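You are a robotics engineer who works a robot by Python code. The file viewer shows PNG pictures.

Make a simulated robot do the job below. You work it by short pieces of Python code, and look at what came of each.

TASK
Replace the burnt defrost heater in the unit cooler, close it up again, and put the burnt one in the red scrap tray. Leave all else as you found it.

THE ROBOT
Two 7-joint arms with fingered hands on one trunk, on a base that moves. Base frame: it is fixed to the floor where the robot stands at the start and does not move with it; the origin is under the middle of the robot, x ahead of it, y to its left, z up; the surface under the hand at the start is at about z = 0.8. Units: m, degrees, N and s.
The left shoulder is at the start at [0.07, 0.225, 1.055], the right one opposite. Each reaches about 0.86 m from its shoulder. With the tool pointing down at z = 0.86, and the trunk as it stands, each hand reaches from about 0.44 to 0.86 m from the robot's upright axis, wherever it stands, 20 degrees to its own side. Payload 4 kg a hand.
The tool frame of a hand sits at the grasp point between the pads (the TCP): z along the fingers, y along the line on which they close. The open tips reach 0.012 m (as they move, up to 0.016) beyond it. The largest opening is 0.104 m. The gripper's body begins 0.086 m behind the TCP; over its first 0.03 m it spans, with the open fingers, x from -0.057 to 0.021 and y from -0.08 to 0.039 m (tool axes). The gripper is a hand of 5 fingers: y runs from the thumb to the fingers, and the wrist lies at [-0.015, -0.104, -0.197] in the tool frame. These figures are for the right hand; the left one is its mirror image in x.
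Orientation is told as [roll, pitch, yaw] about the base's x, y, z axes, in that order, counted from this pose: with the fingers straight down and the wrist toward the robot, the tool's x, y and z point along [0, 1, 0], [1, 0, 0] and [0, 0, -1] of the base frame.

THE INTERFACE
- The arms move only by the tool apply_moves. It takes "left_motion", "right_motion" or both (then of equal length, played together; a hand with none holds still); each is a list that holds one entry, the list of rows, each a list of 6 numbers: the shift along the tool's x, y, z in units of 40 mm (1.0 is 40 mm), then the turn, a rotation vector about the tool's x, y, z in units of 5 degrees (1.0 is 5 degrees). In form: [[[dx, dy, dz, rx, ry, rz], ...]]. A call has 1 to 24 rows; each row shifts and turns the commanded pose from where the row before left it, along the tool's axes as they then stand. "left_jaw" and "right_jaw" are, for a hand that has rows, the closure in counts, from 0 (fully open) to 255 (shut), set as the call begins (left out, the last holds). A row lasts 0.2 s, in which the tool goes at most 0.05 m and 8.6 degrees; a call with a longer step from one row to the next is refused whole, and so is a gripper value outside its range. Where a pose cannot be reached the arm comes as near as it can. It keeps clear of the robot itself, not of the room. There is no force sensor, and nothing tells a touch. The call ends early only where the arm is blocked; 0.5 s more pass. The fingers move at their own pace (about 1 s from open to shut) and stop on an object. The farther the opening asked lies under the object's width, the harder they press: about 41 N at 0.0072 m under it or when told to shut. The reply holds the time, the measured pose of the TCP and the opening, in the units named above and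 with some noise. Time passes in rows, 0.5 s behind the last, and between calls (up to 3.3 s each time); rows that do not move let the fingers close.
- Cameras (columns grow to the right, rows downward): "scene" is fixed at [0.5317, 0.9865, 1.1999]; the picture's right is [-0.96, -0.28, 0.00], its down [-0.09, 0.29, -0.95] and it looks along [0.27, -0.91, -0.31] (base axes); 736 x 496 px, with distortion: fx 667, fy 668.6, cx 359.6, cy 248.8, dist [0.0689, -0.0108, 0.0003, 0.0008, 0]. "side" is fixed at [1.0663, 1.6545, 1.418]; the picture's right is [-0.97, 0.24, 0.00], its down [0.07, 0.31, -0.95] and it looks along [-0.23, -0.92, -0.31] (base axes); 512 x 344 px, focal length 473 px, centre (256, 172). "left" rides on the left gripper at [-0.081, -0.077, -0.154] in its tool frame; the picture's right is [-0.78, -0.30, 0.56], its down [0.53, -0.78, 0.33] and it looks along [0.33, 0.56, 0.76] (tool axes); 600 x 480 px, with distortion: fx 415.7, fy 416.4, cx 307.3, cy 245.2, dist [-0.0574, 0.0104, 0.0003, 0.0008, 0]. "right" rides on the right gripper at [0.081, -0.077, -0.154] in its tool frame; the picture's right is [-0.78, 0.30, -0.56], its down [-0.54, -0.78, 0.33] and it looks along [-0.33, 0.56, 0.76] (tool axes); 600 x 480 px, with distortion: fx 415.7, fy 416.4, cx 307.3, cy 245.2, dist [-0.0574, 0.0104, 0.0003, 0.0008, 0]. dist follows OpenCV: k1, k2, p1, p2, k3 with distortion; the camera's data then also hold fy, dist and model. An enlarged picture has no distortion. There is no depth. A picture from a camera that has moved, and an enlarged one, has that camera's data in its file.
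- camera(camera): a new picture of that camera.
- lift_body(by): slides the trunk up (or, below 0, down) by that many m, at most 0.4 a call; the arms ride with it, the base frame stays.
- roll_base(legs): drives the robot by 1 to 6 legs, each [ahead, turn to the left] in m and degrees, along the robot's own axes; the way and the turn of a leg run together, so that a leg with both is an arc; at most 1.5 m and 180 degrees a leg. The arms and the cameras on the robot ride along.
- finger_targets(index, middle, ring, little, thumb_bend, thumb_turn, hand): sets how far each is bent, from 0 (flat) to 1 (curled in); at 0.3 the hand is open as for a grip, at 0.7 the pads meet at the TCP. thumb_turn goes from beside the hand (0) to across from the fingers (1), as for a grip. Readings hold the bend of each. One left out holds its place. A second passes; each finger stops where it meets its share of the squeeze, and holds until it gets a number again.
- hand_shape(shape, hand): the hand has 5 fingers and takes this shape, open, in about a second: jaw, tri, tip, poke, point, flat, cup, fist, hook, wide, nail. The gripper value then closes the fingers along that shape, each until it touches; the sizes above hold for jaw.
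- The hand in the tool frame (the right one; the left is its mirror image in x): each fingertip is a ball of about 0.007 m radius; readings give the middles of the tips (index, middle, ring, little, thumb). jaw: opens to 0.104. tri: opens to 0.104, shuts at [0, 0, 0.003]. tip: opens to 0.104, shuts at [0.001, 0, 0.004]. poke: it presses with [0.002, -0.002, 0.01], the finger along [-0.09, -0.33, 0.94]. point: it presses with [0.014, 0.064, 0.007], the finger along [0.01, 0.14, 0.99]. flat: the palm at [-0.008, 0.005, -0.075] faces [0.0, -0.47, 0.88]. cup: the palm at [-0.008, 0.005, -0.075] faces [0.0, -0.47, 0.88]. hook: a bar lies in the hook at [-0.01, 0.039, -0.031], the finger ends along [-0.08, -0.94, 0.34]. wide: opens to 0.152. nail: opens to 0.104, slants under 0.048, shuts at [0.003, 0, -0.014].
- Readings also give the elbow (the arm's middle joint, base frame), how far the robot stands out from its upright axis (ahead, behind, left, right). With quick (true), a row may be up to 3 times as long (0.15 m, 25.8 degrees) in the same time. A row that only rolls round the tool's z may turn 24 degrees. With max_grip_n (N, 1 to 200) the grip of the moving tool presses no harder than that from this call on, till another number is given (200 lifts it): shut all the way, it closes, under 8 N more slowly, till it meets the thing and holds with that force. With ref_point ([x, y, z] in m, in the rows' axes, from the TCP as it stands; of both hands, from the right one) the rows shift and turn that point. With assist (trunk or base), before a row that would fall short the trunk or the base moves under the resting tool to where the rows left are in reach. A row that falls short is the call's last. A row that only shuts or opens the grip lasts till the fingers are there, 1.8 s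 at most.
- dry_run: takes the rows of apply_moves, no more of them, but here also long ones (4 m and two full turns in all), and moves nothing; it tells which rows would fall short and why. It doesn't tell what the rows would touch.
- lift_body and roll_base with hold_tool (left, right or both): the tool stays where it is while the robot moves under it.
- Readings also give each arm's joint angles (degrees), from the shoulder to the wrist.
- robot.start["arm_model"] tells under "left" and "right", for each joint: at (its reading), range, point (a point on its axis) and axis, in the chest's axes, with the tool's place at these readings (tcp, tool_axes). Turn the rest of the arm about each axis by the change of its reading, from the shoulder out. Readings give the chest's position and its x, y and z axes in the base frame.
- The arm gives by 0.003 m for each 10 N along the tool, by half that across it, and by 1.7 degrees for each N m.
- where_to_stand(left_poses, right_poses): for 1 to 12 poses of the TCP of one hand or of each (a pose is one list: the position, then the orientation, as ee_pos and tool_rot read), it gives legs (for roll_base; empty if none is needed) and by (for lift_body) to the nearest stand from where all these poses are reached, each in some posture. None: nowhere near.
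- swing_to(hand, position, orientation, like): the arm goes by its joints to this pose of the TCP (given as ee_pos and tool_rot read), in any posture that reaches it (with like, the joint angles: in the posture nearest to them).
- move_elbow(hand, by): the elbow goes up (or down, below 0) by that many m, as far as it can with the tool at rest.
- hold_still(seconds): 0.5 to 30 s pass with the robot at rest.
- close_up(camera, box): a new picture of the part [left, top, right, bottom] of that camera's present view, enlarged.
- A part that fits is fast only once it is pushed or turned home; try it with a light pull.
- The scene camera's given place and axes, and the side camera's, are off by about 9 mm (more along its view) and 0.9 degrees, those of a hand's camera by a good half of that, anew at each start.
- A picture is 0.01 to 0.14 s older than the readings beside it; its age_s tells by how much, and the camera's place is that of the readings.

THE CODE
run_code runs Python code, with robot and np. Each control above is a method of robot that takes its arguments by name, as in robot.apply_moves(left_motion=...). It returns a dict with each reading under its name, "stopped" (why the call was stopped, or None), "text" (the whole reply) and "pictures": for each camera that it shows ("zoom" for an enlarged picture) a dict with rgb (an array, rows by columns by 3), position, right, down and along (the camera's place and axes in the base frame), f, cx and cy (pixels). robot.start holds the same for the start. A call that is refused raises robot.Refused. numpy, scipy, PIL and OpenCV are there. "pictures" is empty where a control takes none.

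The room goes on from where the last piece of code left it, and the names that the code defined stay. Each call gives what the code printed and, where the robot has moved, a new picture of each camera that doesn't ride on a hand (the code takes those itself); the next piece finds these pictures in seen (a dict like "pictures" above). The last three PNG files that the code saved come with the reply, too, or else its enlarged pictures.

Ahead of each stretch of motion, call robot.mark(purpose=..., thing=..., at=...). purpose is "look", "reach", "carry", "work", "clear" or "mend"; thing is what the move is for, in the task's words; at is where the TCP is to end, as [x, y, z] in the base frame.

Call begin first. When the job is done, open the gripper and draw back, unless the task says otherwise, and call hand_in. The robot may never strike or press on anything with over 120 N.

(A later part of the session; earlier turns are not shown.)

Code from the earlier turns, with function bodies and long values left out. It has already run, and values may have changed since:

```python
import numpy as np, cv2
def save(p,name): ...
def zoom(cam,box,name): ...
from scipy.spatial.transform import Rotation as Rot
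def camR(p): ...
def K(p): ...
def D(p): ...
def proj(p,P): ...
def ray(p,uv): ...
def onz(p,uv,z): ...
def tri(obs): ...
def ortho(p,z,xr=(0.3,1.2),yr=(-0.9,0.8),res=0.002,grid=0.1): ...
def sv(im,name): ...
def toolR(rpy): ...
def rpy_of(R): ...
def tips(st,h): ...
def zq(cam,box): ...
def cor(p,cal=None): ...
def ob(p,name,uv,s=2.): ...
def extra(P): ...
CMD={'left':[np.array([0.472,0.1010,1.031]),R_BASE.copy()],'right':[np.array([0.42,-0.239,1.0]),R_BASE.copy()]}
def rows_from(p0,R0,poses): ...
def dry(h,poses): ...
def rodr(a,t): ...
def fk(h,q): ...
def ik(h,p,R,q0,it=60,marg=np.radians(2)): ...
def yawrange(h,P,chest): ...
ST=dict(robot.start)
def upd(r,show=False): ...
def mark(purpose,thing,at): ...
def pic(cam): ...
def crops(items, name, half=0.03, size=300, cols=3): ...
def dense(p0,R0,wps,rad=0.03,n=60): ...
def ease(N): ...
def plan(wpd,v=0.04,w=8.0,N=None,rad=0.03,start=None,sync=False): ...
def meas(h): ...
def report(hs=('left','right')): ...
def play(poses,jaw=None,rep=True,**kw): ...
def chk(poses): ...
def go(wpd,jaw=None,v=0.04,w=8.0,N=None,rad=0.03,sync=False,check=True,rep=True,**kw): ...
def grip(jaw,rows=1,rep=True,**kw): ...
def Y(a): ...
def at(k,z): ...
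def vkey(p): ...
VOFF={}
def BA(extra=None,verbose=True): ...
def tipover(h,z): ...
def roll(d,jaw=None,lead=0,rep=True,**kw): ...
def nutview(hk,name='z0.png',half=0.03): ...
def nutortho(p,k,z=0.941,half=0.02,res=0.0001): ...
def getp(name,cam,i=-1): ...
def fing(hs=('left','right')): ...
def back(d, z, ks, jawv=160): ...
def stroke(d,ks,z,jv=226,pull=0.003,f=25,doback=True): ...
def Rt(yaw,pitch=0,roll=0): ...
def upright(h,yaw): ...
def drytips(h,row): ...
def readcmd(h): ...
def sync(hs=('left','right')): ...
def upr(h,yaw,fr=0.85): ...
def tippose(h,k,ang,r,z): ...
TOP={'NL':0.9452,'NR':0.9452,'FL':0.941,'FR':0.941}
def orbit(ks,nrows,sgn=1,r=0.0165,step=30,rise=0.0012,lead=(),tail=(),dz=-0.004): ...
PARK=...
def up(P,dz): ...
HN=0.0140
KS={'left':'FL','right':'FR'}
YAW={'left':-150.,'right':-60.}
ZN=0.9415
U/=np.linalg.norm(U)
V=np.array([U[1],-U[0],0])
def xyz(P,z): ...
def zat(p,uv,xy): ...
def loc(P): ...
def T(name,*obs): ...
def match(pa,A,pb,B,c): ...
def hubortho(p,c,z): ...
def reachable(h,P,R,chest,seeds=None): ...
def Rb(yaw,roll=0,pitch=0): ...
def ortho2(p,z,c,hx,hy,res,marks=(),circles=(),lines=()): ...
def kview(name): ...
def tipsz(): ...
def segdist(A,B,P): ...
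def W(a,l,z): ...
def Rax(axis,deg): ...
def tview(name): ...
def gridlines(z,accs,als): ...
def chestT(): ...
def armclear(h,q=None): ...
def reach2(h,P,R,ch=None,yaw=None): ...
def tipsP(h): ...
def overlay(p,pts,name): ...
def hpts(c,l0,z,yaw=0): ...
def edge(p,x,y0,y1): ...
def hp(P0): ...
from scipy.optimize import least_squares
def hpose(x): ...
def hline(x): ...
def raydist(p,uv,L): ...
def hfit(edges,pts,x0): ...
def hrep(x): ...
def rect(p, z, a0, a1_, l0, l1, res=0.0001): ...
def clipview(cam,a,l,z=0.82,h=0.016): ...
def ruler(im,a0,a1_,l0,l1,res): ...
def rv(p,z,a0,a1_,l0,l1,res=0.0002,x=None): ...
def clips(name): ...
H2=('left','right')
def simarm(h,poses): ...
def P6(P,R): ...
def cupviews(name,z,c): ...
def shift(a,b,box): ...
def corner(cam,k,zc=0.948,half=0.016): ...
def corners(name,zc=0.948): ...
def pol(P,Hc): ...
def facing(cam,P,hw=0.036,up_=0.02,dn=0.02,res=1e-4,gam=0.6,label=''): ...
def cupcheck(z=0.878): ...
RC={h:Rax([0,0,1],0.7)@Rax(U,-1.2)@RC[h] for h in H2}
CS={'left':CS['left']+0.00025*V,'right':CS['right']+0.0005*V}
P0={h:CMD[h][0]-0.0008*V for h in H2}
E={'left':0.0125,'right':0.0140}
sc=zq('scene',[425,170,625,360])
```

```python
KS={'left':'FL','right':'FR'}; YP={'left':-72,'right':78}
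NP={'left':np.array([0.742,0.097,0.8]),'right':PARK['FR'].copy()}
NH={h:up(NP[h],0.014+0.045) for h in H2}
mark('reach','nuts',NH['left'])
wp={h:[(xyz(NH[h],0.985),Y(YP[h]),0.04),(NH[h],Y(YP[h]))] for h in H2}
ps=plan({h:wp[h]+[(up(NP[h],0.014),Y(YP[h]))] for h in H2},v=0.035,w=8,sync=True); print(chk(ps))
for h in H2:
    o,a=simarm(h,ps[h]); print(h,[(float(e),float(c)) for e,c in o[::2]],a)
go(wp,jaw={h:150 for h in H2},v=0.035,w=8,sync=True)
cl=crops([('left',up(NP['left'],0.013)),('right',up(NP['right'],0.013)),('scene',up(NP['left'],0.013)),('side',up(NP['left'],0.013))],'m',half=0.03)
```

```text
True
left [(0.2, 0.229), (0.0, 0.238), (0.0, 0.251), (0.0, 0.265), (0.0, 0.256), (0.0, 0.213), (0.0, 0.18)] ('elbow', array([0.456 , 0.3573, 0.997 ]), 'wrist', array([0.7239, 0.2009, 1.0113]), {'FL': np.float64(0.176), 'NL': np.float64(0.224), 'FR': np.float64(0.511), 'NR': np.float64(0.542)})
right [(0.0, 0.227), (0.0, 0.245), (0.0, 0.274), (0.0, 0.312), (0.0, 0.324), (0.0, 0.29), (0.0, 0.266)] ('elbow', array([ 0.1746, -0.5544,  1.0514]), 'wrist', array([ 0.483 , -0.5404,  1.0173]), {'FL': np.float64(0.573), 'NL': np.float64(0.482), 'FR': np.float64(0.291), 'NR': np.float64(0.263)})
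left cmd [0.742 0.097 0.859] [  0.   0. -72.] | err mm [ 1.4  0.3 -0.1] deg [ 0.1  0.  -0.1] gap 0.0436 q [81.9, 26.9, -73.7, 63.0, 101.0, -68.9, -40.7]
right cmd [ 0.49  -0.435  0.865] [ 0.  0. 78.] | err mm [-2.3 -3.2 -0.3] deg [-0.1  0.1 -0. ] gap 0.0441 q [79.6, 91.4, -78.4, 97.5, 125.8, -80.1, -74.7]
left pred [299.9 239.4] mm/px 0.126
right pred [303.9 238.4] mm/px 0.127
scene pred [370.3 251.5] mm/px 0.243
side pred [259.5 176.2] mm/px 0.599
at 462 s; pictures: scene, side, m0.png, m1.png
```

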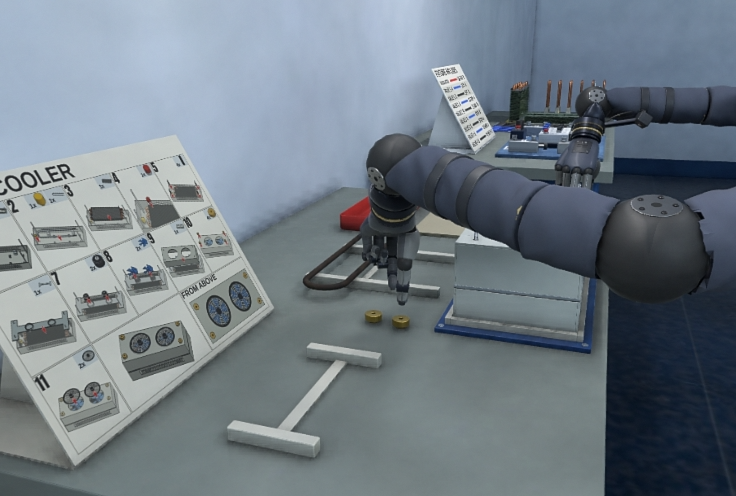

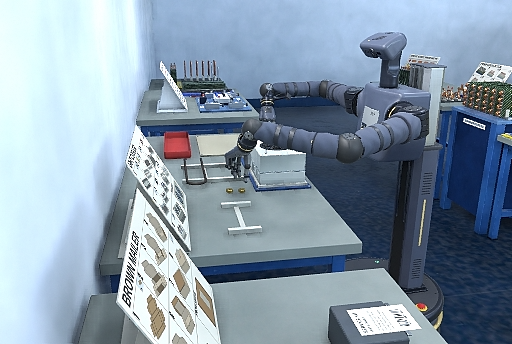

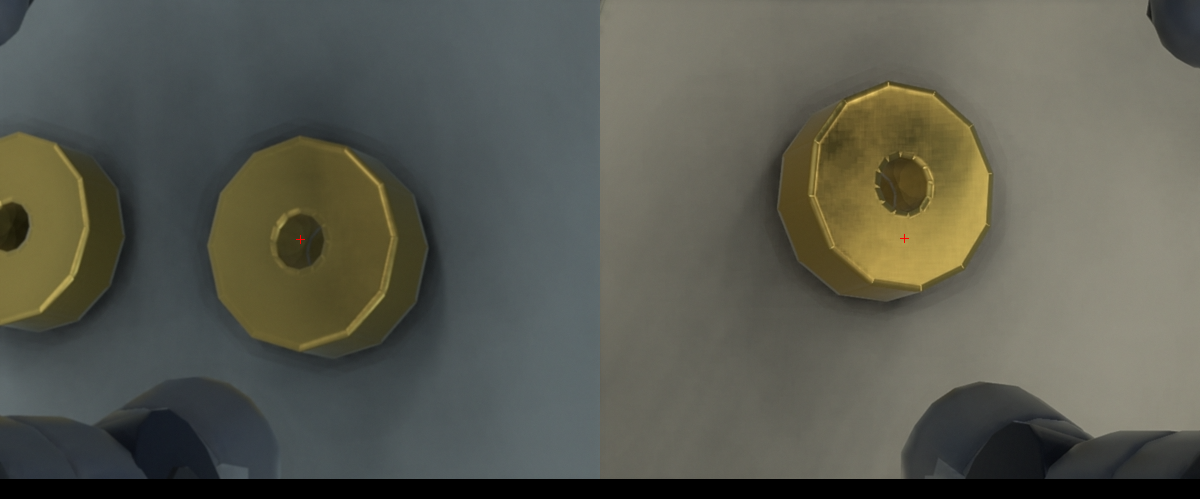

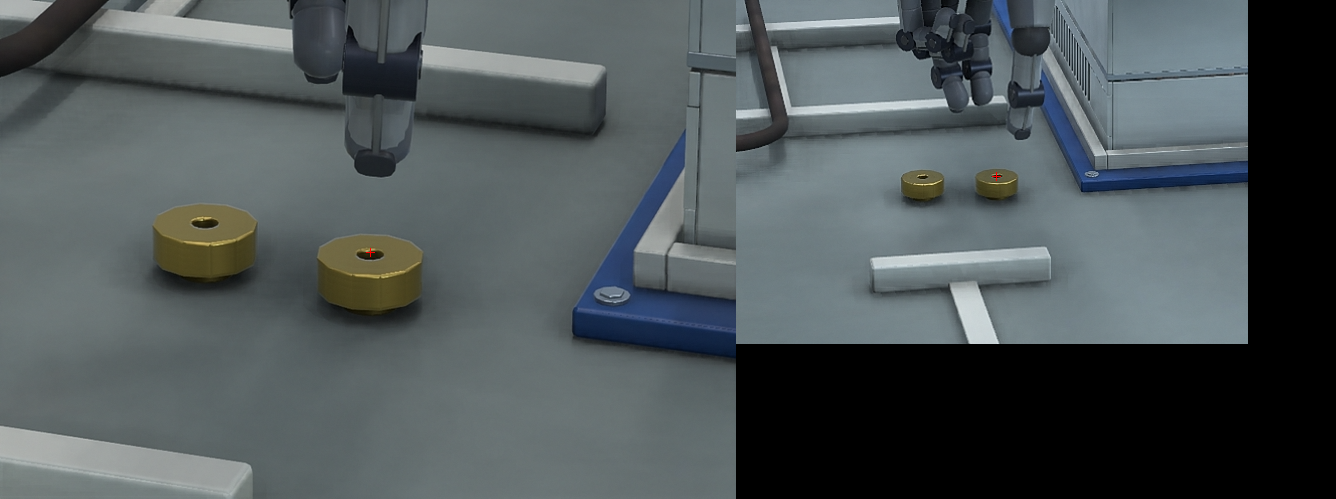

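```python
NL_=T('FL nut',(cl[0],(299,240)),(cl[2],(370,254))); NR_=onz(cor(cl[1]),(305,184),0.819)[0]; print(NR_)
NEXTL=T('NL nut',(cl[0],(6,226)),(cl[2],(205,222)))
NG={'left':xyz(NL_-0.0008*Y(YP['left'])[:,1],0.8131),'right':xyz(NR_-0.0008*Y(YP['right'])[:,1]+np.array([0.0008,0.0012,0]),0.8191)}
mark('reach','nuts',NG['left'])
go({h:[(up(NG[h],0.02),Y(YP[h]),0.005),(NG[h],Y(YP[h]))] for h in H2},jaw={h:155 for h in H2},v=[0.014,0.009],w=5,sync=True,max_grip_n=20)
n0=nutview(list(KS.items()),'n0.png')
grip({h:224 for h in H2},rows=2,max_grip_n=20); n1=nutview(list(KS.items()),'n1.png')
mark('carry','nuts',at('FL',0.946))
go({h:[(up(NG[h],0.03),Y(YP[h]))] for h in H2},v=0.015,w=5,sync=True); n2=nutview(list(KS.items()),'n2.png'); fing()
```

```text
FL nut [0.7422 0.0969 0.8124] local [0.1559 0.2211 0.8124] [array([ 1.4, -0.1]), array([-0.6, -0.4])]
[ 0.4889 -0.4284  0.819 ]
NL nut [0.7858 0.0886 0.8127] local [0.1999 0.2155 0.8127] [array([ 2.1, -0. ]), array([-0.9, -0.7])]
left cmd [0.742  0.0977 0.8131] [  0.   0. -72.] | err mm [ 0.  -1.6  0.3] deg [ 0.1  0.  -0.1] gap 0.0408 q [77.4, 26.7, -73.7, 62.6, 99.2, -65.5, -42.8]
right cmd [ 0.4895 -0.428   0.8191] [ 0.  0. 78.] | err mm [-0.7  0.4  0.7] deg [-0.1  0.1 -0. ] gap 0.0403 q [75.0, 90.8, -81.7, 98.8, 125.4, -72.7, -77.8]
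left cmd [0.742  0.0977 0.8131] [  0.   0. -72.] | err mm [ 0.1 -1.6  0.5] deg [ 0.1  0.  -0.1] gap 0.0195 q [77.4, 26.7, -73.7, 62.6, 99.2, -65.5, -42.8]
right cmd [ 0.4895 -0.428   0.8191] [ 0.  0. 78.] | err mm [-0.6  0.3  0.9] deg [-0.1  0.1 -0. ] gap 0.0183 q [75.0, 90.8, -81.7, 98.8, 125.4, -72.7, -77.8]
left cmd [0.742  0.0977 0.8431] [  0.   0. -72.] | err mm [ 1.4 -1.8 -0. ] deg [ 0.1  0.  -0.1] gap 0.0195 q [79.9, 26.7, -72.6, 63.0, 99.5, -68.3, -41.2]
right cmd [ 0.4895 -0.428   0.8491] [ 0.  0. 78.] | err mm [-0.4  0.4  0.8] deg [-0.1  0.1 -0. ] gap 0.0183 q [77.0, 91.2, -78.6, 99.2, 125.4, -76.8, -74.7]
left [0.64, 0.63, 1.0, 1.0, 0.62, 1.0] [[-9.0, 15.6, 3.4], [7.9, 16.9, 2.5], [0.6, -15.1, 2.5]]
right [0.62, 0.64, 1.0, 1.0, 0.64, 1.0] [[9.0, 18.1, 3.9], [-9.1, 16.9, 3.6], [-0.3, -14.2, 1.8]]
at 466 s; pictures: scene, side, n0.png, n1.png, n2.png
```

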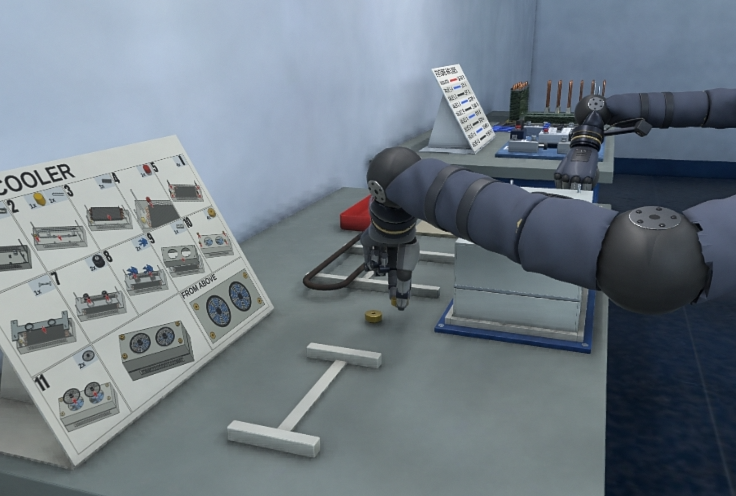

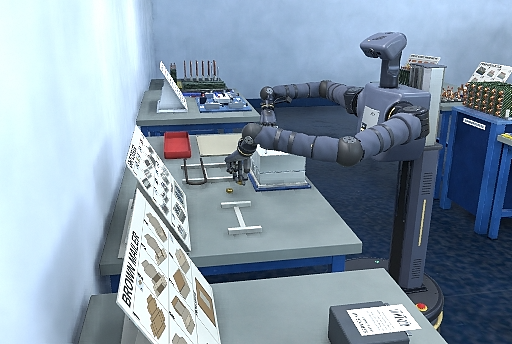

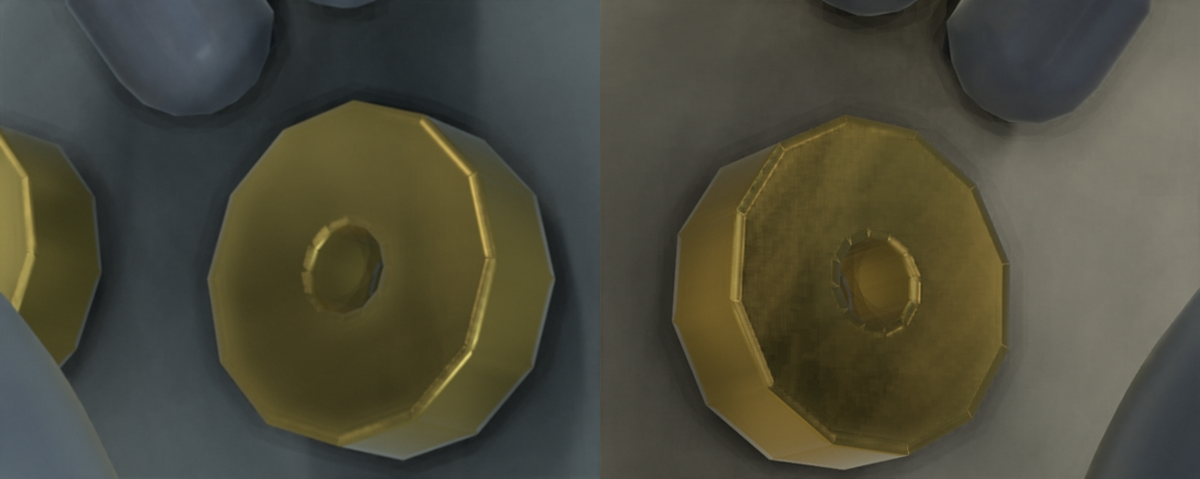

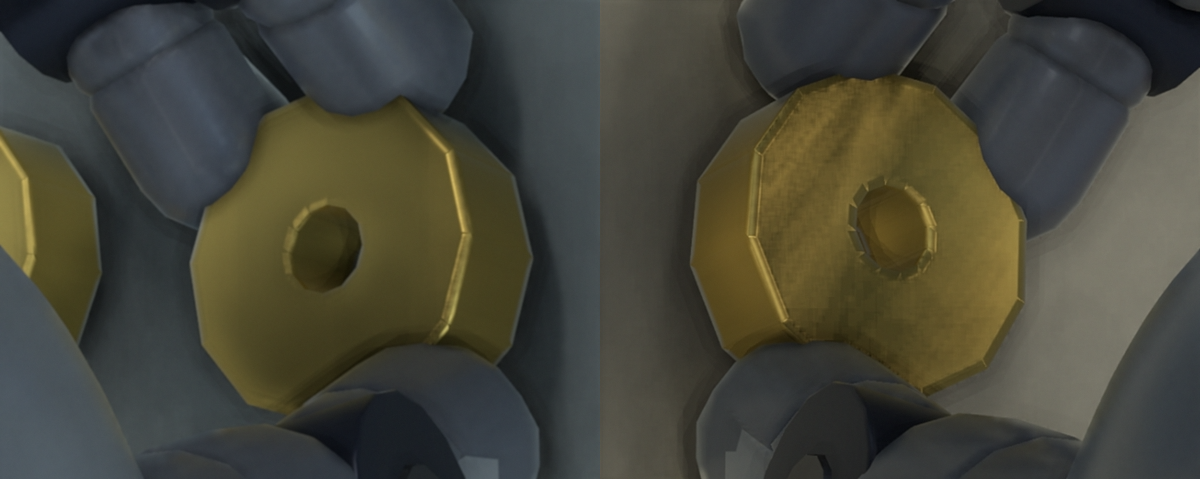

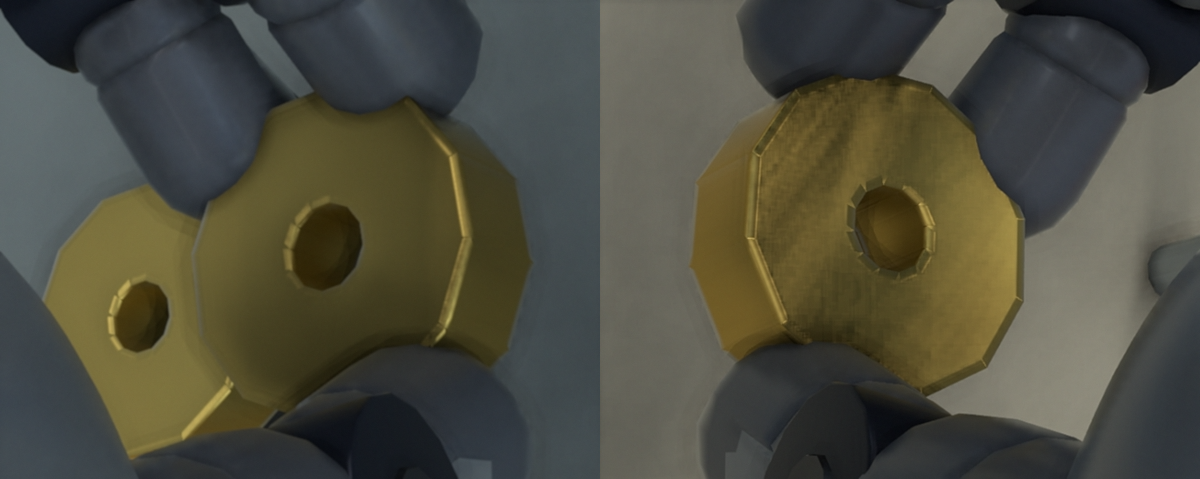

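```python
def nutfit(p,h,top,bot,hole,geom=None,x0=None):
    c=cor(p); pos,Rm=meas(h)
    def model(x):
        Rr,th=geom if geom else x[6:8]
        Rn=Rot.from_rotvec(np.radians([x[3],x[4],0])).as_matrix(); ang=np.radians(x[5]+30*np.arange(12))
        ring=np.c_[np.cos(ang),np.sin(ang),np.zeros(12)]*Rr
        f=lambda X: pos+(Rm@(np.array(x[:3])[:,None]+Rn@X.T)).T
        return proj(c,f(ring)),proj(c,f(ring+[0,0,th])),proj(c,f(np.zeros((1,3))))[0]
    def res(x):
        t,b,hh=model(x); r=list(hh-hole)
        for pts_,m in ((top,t),(bot,b)):
            for uv in pts_: d=m-np.array(uv); r+=list(d[np.argmin((d*d).sum(1))])
        if not geom: r+=[x[3]*50,x[4]*50]
        r.append((x[2]-0.0005)*1000)
        return np.array(r)
    best=None
    for a in (0,10,20):
        s=least_squares(res,[0,0,0,0,0,a]+([] if geom else [0.013,0.009]),x_scale=[.001]*3+[1]*3+([] if geom else [.001,.001]),loss='soft_l1',f_scale=2)
        if best is None or s.cost<best.cost: best=s
    x=best.x; print(h,'top centre mm',np.round(x[:3]*1000,2),'tilt rx,ry',np.round(x[3:5],1),'rot',round(x[5]%30,1),np.round(x[6:]*1000,2),'rms',round(np.sqrt(np.mean(best.fun**2)),1)); return x
ST_keep=dict(ST)
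def nutfit0(p,h,top,bot,hole):
    # picture taken 30 mm lower: shift the reading accordingly
    k=h+'_ee_pos'; old=ST[k]; c=cor(p); c2=cor(n2[H2.index(h)]); ST[k]=list(np.array(old)+c['position']-c2['position']); x=nutfit(p,h,top,bot,hole); ST[k]=old; return x
g1=nutfit0(n0[0],'left',[(355,100),(422,117),(473,176),(491,258),(474,346),(415,412),(343,442),(268,423),(222,360),(208,279),(232,195),(284,130)],[(535,193),(554,279),(533,370),(478,435),(403,461)],(345,265))
g2=nutfit0(n0[1],'right',[(247,116),(315,129),(374,187),(407,263),(406,347),(373,417),(308,453),(234,443),(170,386),(136,301),(140,212),(181,147)],[(120,168),(79,234),(72,320),(107,405),(170,458),(243,470)],(278,283))
GE=tuple((g1[6:]+g2[6:])/2)
xl=nutfit(n2[0],'left',[(407,97),(456,156),(468,237),(444,325),(192,258)],[(516,177),(531,263),(511,350)],(324,243),GE)
xr=nutfit(n2[1],'right',[(197,89),(157,153),(152,237),(184,320),(323,391),(388,367),(422,299),(423,216)],[(139,115),(97,180),(91,264)],(291,229),GE)
```

```text
left top centre mm [0.68 0.17 0.5 ] tilt rx,ry [0. 0.] rot 23.9 [12.79  9.01] rms 2.0
right top centre mm [ 0.1  -2.69  0.5 ] tilt rx,ry [0. 0.] rot 26.6 [12.95  9.24] rms 1.2
left top centre mm [2.41 2.62 1.23] tilt rx,ry [ 2.1 -0.2] rot 24.6 [] rms 1.9
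right top centre mm [ 0.63  1.37 -1.3 ] tilt rx,ry [ 1.6 -1. ] rot 28.7 [] rms 1.7
at 466 s; pictures: none, as the robot has not moved
```

```python
OFF={'left':np.array([0.0012,0.0022,0]),'right':np.array([0.0,0.0020,0])}
YAW={'left':106.,'right':180.}
def tcp_for(h,k,z,yaw,d=0): return at(k,z)+d-Y(yaw)@OFF[h]
NS={h:tcp_for(h,KS[h],0.9625,YAW[h]) for h in H2}
mark('carry','nuts',NS['left'])
wp={'left':[(xyz(NG['left'],0.985),Y(-10),0.04),(xyz(NS['left'],0.985),Y(85),0.02),(NS['left'],Y(106))],
    'right':[(xyz(NG['right'],0.985),Y(110),0.04),(xyz(NS['right'],0.985),Y(168),0.02),(NS['right'],Y(179.9))]}
go(wp,v=0.03,w=8.4,sync=True); YAW['right']=179.9
n3=nutview(list(KS.items()),'n3.png')
def nutcheck(name,z=0.946,cams=(('scene','left'),('side','left'),('left','left'),('scene','right'),('side','right'),('right','right'))):
    im=[facing(c,at(KS[h],z),hw=0.02,up_=0.022,dn=0.022,label=KS[h]) for c,h in cams]
    sv(np.vstack([np.hstack(im[:3]),np.hstack(im[3:])]),name)
nutcheck('c1.png')
```

```text
left cmd [0.6455 0.058  0.9625] [  0.   0. 106.] | err mm [ 0.7 -1.2 -0.5] deg [0.1 0.1 0. ] gap 0.0189 q [116.9, -4.2, -119.9, 57.6, 115.1, -115.1, 155.0]
right cmd [ 0.6237 -0.2956  0.9625] [  0.    0.  179.9] | err mm [-0.6  0.8  0. ] deg [-0.1  0.   0. ] gap 0.0181 q [121.6, 24.2, -140.7, 57.4, 144.4, -115.1, -162.8]
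scene FL r.V,r.U [-0.985 -0.172] elev 15.2 dist 0.953
side FL r.V,r.U [-0.981  0.194] elev 15.8 dist 1.721
left FL r.V,r.U [0.396 0.918] elev 56.6 dist 0.204
scene FR r.V,r.U [-0.992 -0.124] elev 11.1 dist 1.297
side FR r.V,r.U [-0.987  0.16 ] elev 13.2 dist 2.061
right FR r.V,r.U [0.689 0.725] elev 57.2 dist 0.207
at 471 s; pictures: scene, side, n3.png, c1.png
```

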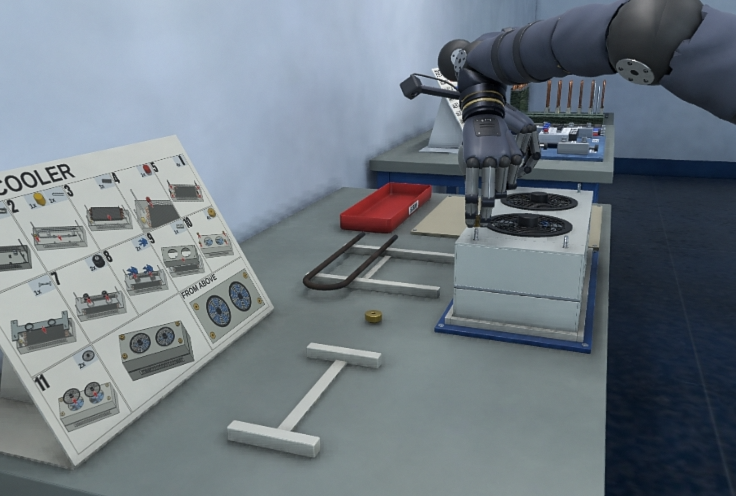

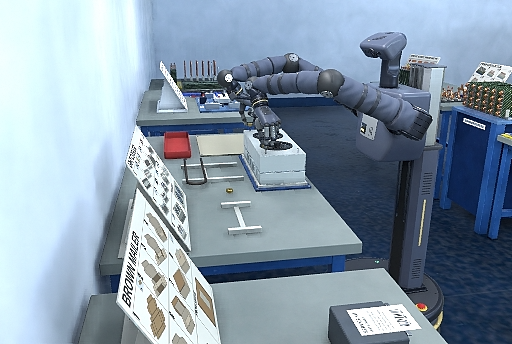

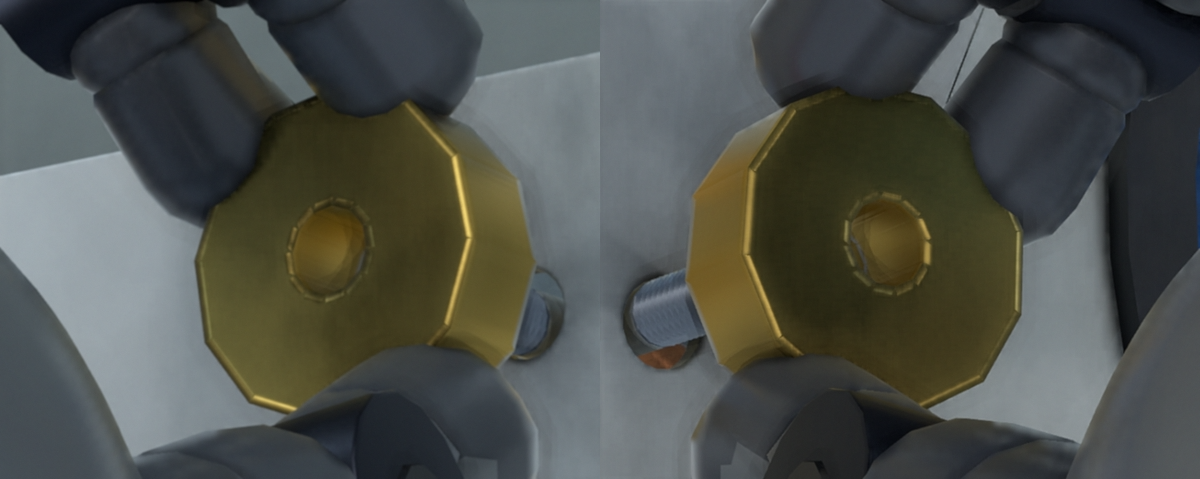

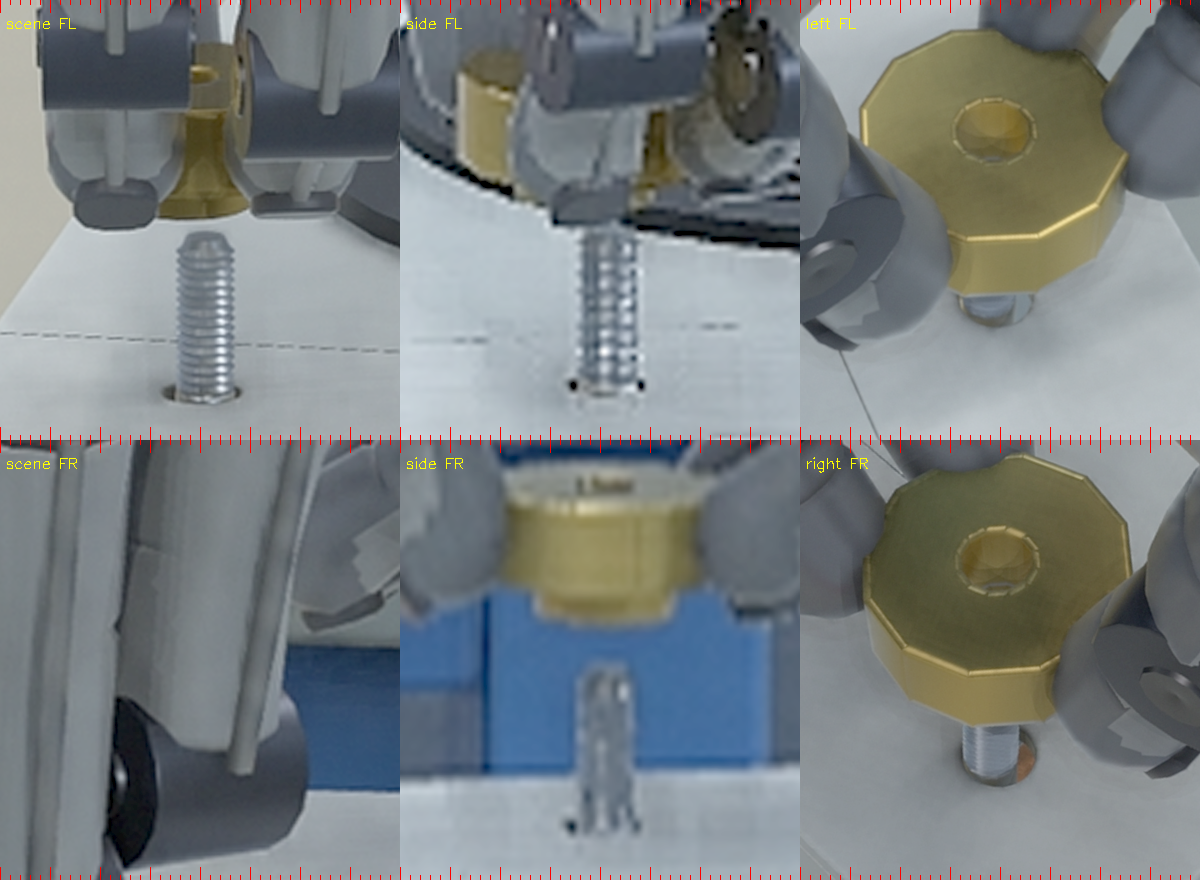

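```python
DD={'left':-0.0024*V+0.0003*U,'right':-0.0002*V-0.001*U}
NS={h:NS[h]+DD[h] for h in H2}
play({'left':[(up(NS['left'],-d),Y(106)) for d in (0.0003,0.0012,0.003,0.005,0.007)],'right':[(up(NS['right'],-d),Y(179.9)) for d in (0.0015,0.0035,0.0055,0.0075,0.0095)]})
nutcheck('c1.png')
```

```text
left cmd [0.6431 0.0584 0.9555] [  0.   0. 106.] | err mm [ 1.  -0.   0.9] deg [-0.   0.1 -0.1] gap 0.0189 q [116.8, -3.6, -119.6, 59.2, 115.1, -114.5, 156.0]
right cmd [ 0.6234 -0.2966  0.953 ] [  0.    0.  179.9] | err mm [-1.   0.8  1.3] deg [-0.1  0.  -0.1] gap 0.0181 q [120.0, 26.1, -136.8, 58.4, 141.5, -115.3, -160.9]
scene FL r.V,r.U [-0.985 -0.172] elev 15.2 dist 0.953
side FL r.V,r.U [-0.981  0.194] elev 15.8 dist 1.721
left FL r.V,r.U [0.394 0.919] elev 56.0 dist 0.197
scene FR r.V,r.U [-0.992 -0.124] elev 11.1 dist 1.297
side FR r.V,r.U [-0.987  0.16 ] elev 13.2 dist 2.061
right FR r.V,r.U [0.709 0.705] elev 55.7 dist 0.201
at 473 s; pictures: scene, side, c1.png
```

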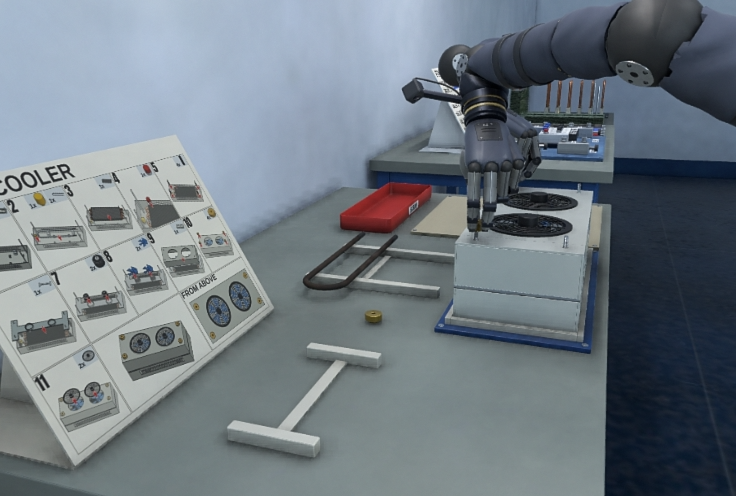

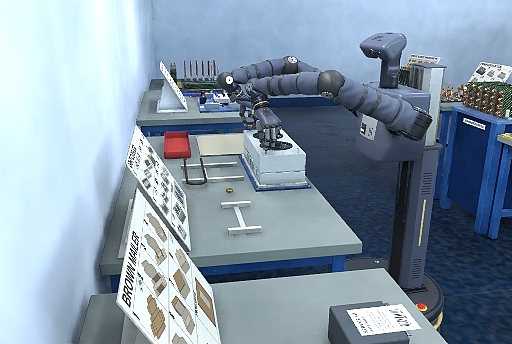

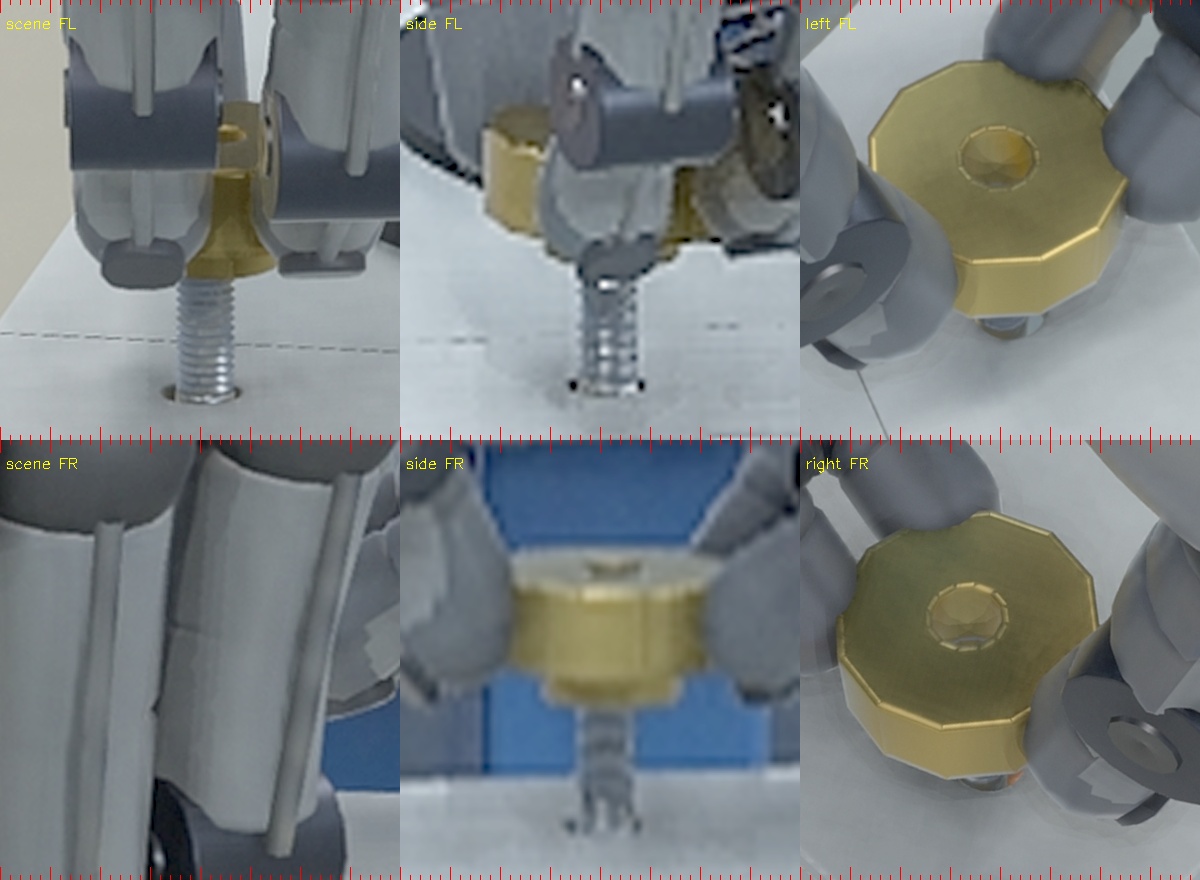

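```python
P0={h:CMD[h][0].copy() for h in H2}
mark('carry','nuts',at('FL',0.946))
play({h:[(up(P0[h],-d),CMD[h][1]) for d in (0.003,0.006,0.008,0.009)] for h in H2})
play({h:[tuple(CMD[h]),(at(KS[h],0.9455),CMD[h][1])] for h in H2},{h:165 for h in H2})
nutcheck('c1.png',0.94); n4=nutview(list(KS.items()),'n3.png')
```

```text
left cmd [0.6431 0.0584 0.9465] [  0.   0. 106.] | err mm [ 2.2  0.3 -0.3] deg [ 0.1  0.1 -0.1] gap 0.0189 q [115.1, -3.1, -118.4, 59.8, 113.3, -114.4, 157.2]
right cmd [ 0.6234 -0.2966  0.944 ] [  0.    0.  179.9] | err mm [-1.4 -0.8  1. ] deg [-0.1  0.  -0.2] gap 0.0174 q [118.3, 27.2, -134.2, 59.1, 139.5, -114.8, -159.6]
left cmd [0.6437 0.0598 0.9455] [  0.   0. 106.] | err mm [ 1.7 -1.6  0.3] deg [-0.   0.1 -0.1] gap 0.0384 q [115.0, -2.9, -118.4, 60.0, 113.2, -114.3, 157.2]
right cmd [ 0.6217 -0.2956  0.9455] [  0.    0.  179.9] | err mm [-1.5 -1.2  1.2] deg [-0.1  0.  -0.1] gap 0.0373 q [118.6, 27.5, -134.1, 59.8, 139.5, -114.7, -159.3]
scene FL r.V,r.U [-0.985 -0.172] elev 15.6 dist 0.955
side FL r.V,r.U [-0.981  0.194] elev 16.0 dist 1.723
left FL r.V,r.U [0.388 0.922] elev 55.4 dist 0.192
scene FR r.V,r.U [-0.992 -0.124] elev 11.4 dist 1.298
side FR r.V,r.U [-0.987  0.16 ] elev 13.3 dist 2.062
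right FR r.V,r.U [0.711 0.703] elev 56.3 dist 0.197
at 476 s; pictures: scene, side, c1.png, n3.png
```

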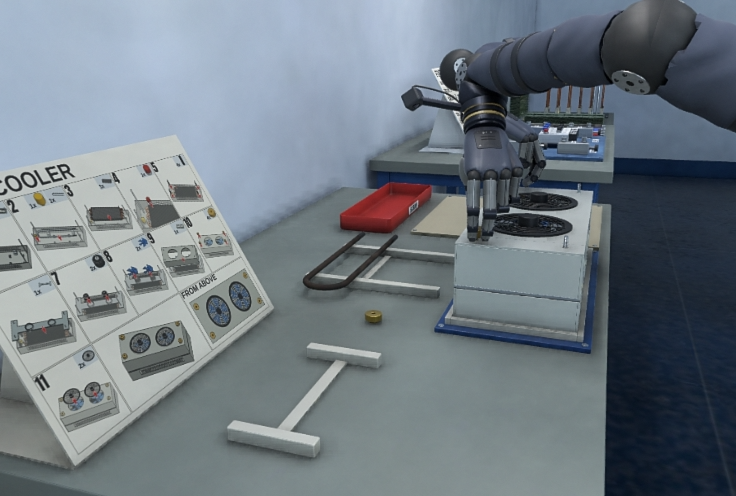

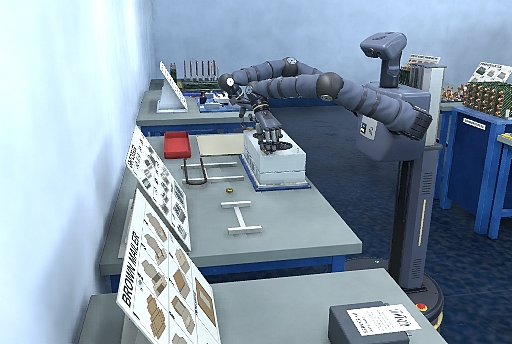

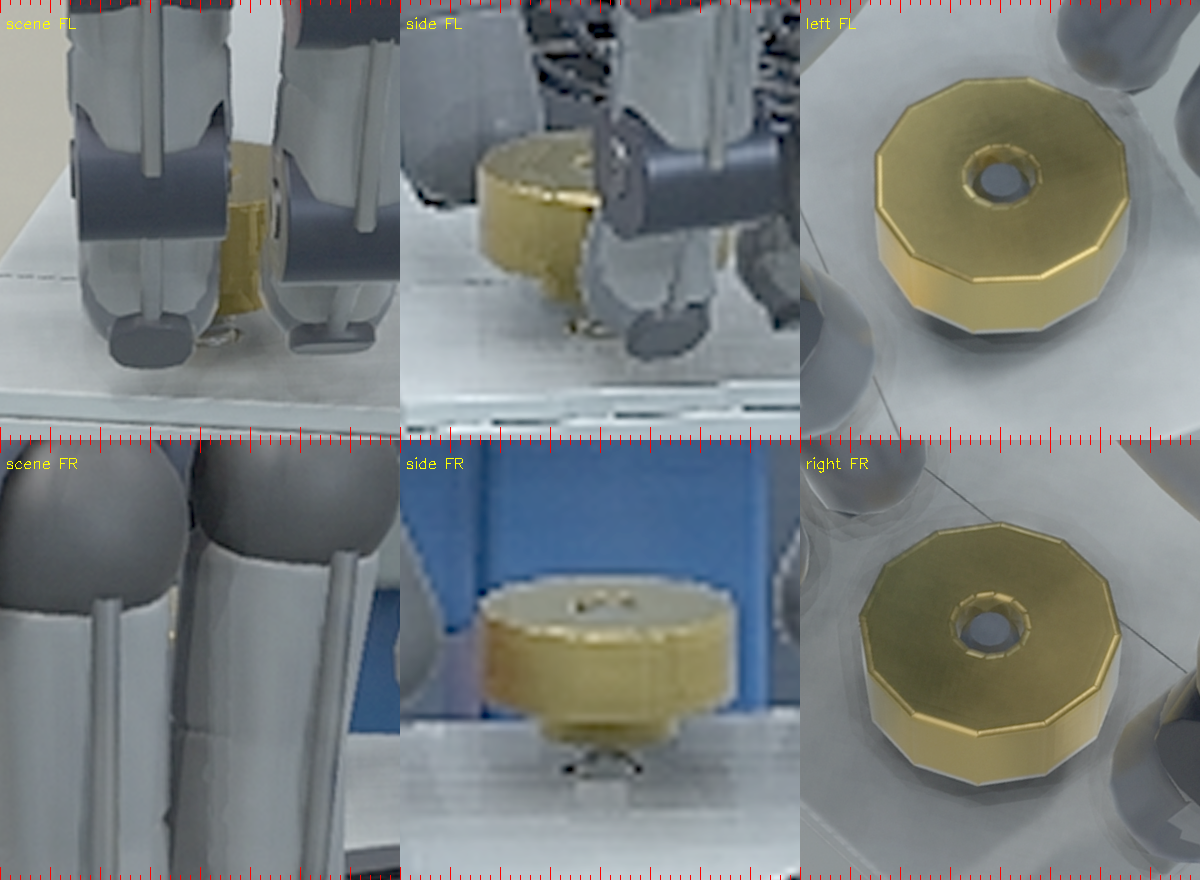

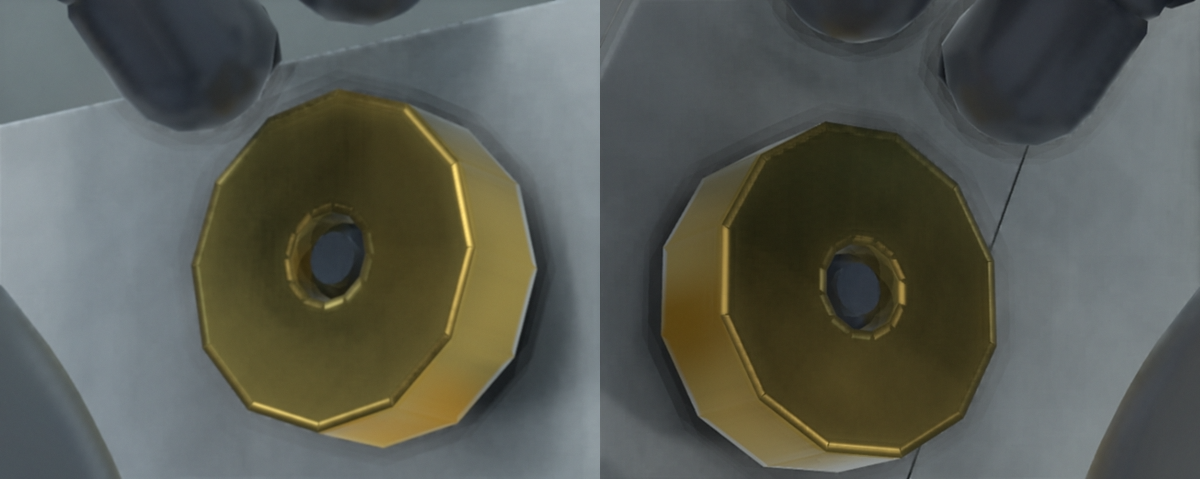

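```python
def turn(d,jv=226,f=25,press=0.0006,lead=1,rep=True):
    poses={}; n=int(np.ceil(max(abs(x) for x in d.values())/23.9))
    for h,a in d.items():
        p,R=CMD[h]; p2=p-[0,0,press]
        poses[h]=[(p,R)]*lead+([(p2,R)] if press else [])+[(p2,Rot.from_euler('z',a*(i+1)/n,degrees=True).as_matrix()@R) for i in range(n)]
        YAW[h]+=a
    if not play(poses,{h:jv for h in d},rep=rep,max_grip_n=f): raise RuntimeError('stopped')
mark('work','nuts',at('FL',0.9415))
turn({'left':-286,'right':-285.9},press=0.0008); fing()
n5=nutview(list(KS.items()),'n3.png')
back({'left':286,'right':285.9},0.9445,KS,165)
nutcheck('c1.png',0.94); n6=nutview(list(KS.items()),'n4.png'); report()
```

```text
left cmd [0.6437 0.0598 0.9447] [  0.   0. 180.] | err mm [ 0.5  0.5 -0.7] deg [-0.   0.2  0.4] gap 0.0174 q [112.3, -6.1, -141.2, 35.8, 164.2, -115.2, -149.7]
right cmd [ 0.6217 -0.2956  0.9447] [   0.    0. -106.] | err mm [-0.2 -0.4  1.7] deg [0.  0.  0.1] gap 0.0184 q [122.9, 33.1, -124.3, 89.1, 99.6, -109.5, 149.3]
left [0.66, 0.63, 1.0, 1.0, 0.62, 1.0] [[-7.6, 12.9, 3.9], [7.5, 16.0, 3.0], [0.8, -15.8, 1.4]]
right [0.64, 0.66, 1.0, 1.0, 0.62, 1.0] [[8.2, 15.6, 3.1], [-9.6, 13.6, 3.1], [0.0, -15.3, 1.6]]
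scene FL r.V,r.U [-0.985 -0.172] elev 15.6 dist 0.955
side FL r.V,r.U [-0.981  0.194] elev 16.0 dist 1.723
left FL r.V,r.U [0.39  0.921] elev 55.0 dist 0.193
scene FR r.V,r.U [-0.992 -0.124] elev 11.4 dist 1.298
side FR r.V,r.U [-0.987  0.16 ] elev 13.3 dist 2.062
right FR r.V,r.U [0.701 0.713] elev 55.7 dist 0.198
left cmd [0.6437 0.0598 0.9445] [  0.   0. 106.] | err mm [ 0.5  0.2 -0.8] deg [ 0.3 -0.   0.1] gap 0.0376 q [114.5, -2.7, -117.3, 59.9, 112.3, -115.1, 157.7]
right cmd [ 0.6217 -0.2956  0.9445] [  0.    0.  179.9] | err mm [-0.9  1.9  0.4] deg [ 0.1 -0.1  0.1] gap 0.0373 q [117.8, 27.9, -132.3, 59.4, 138.3, -115.4, -159.1]
at 486 s; pictures: scene, side, n3.png, c1.png, n4.png
```

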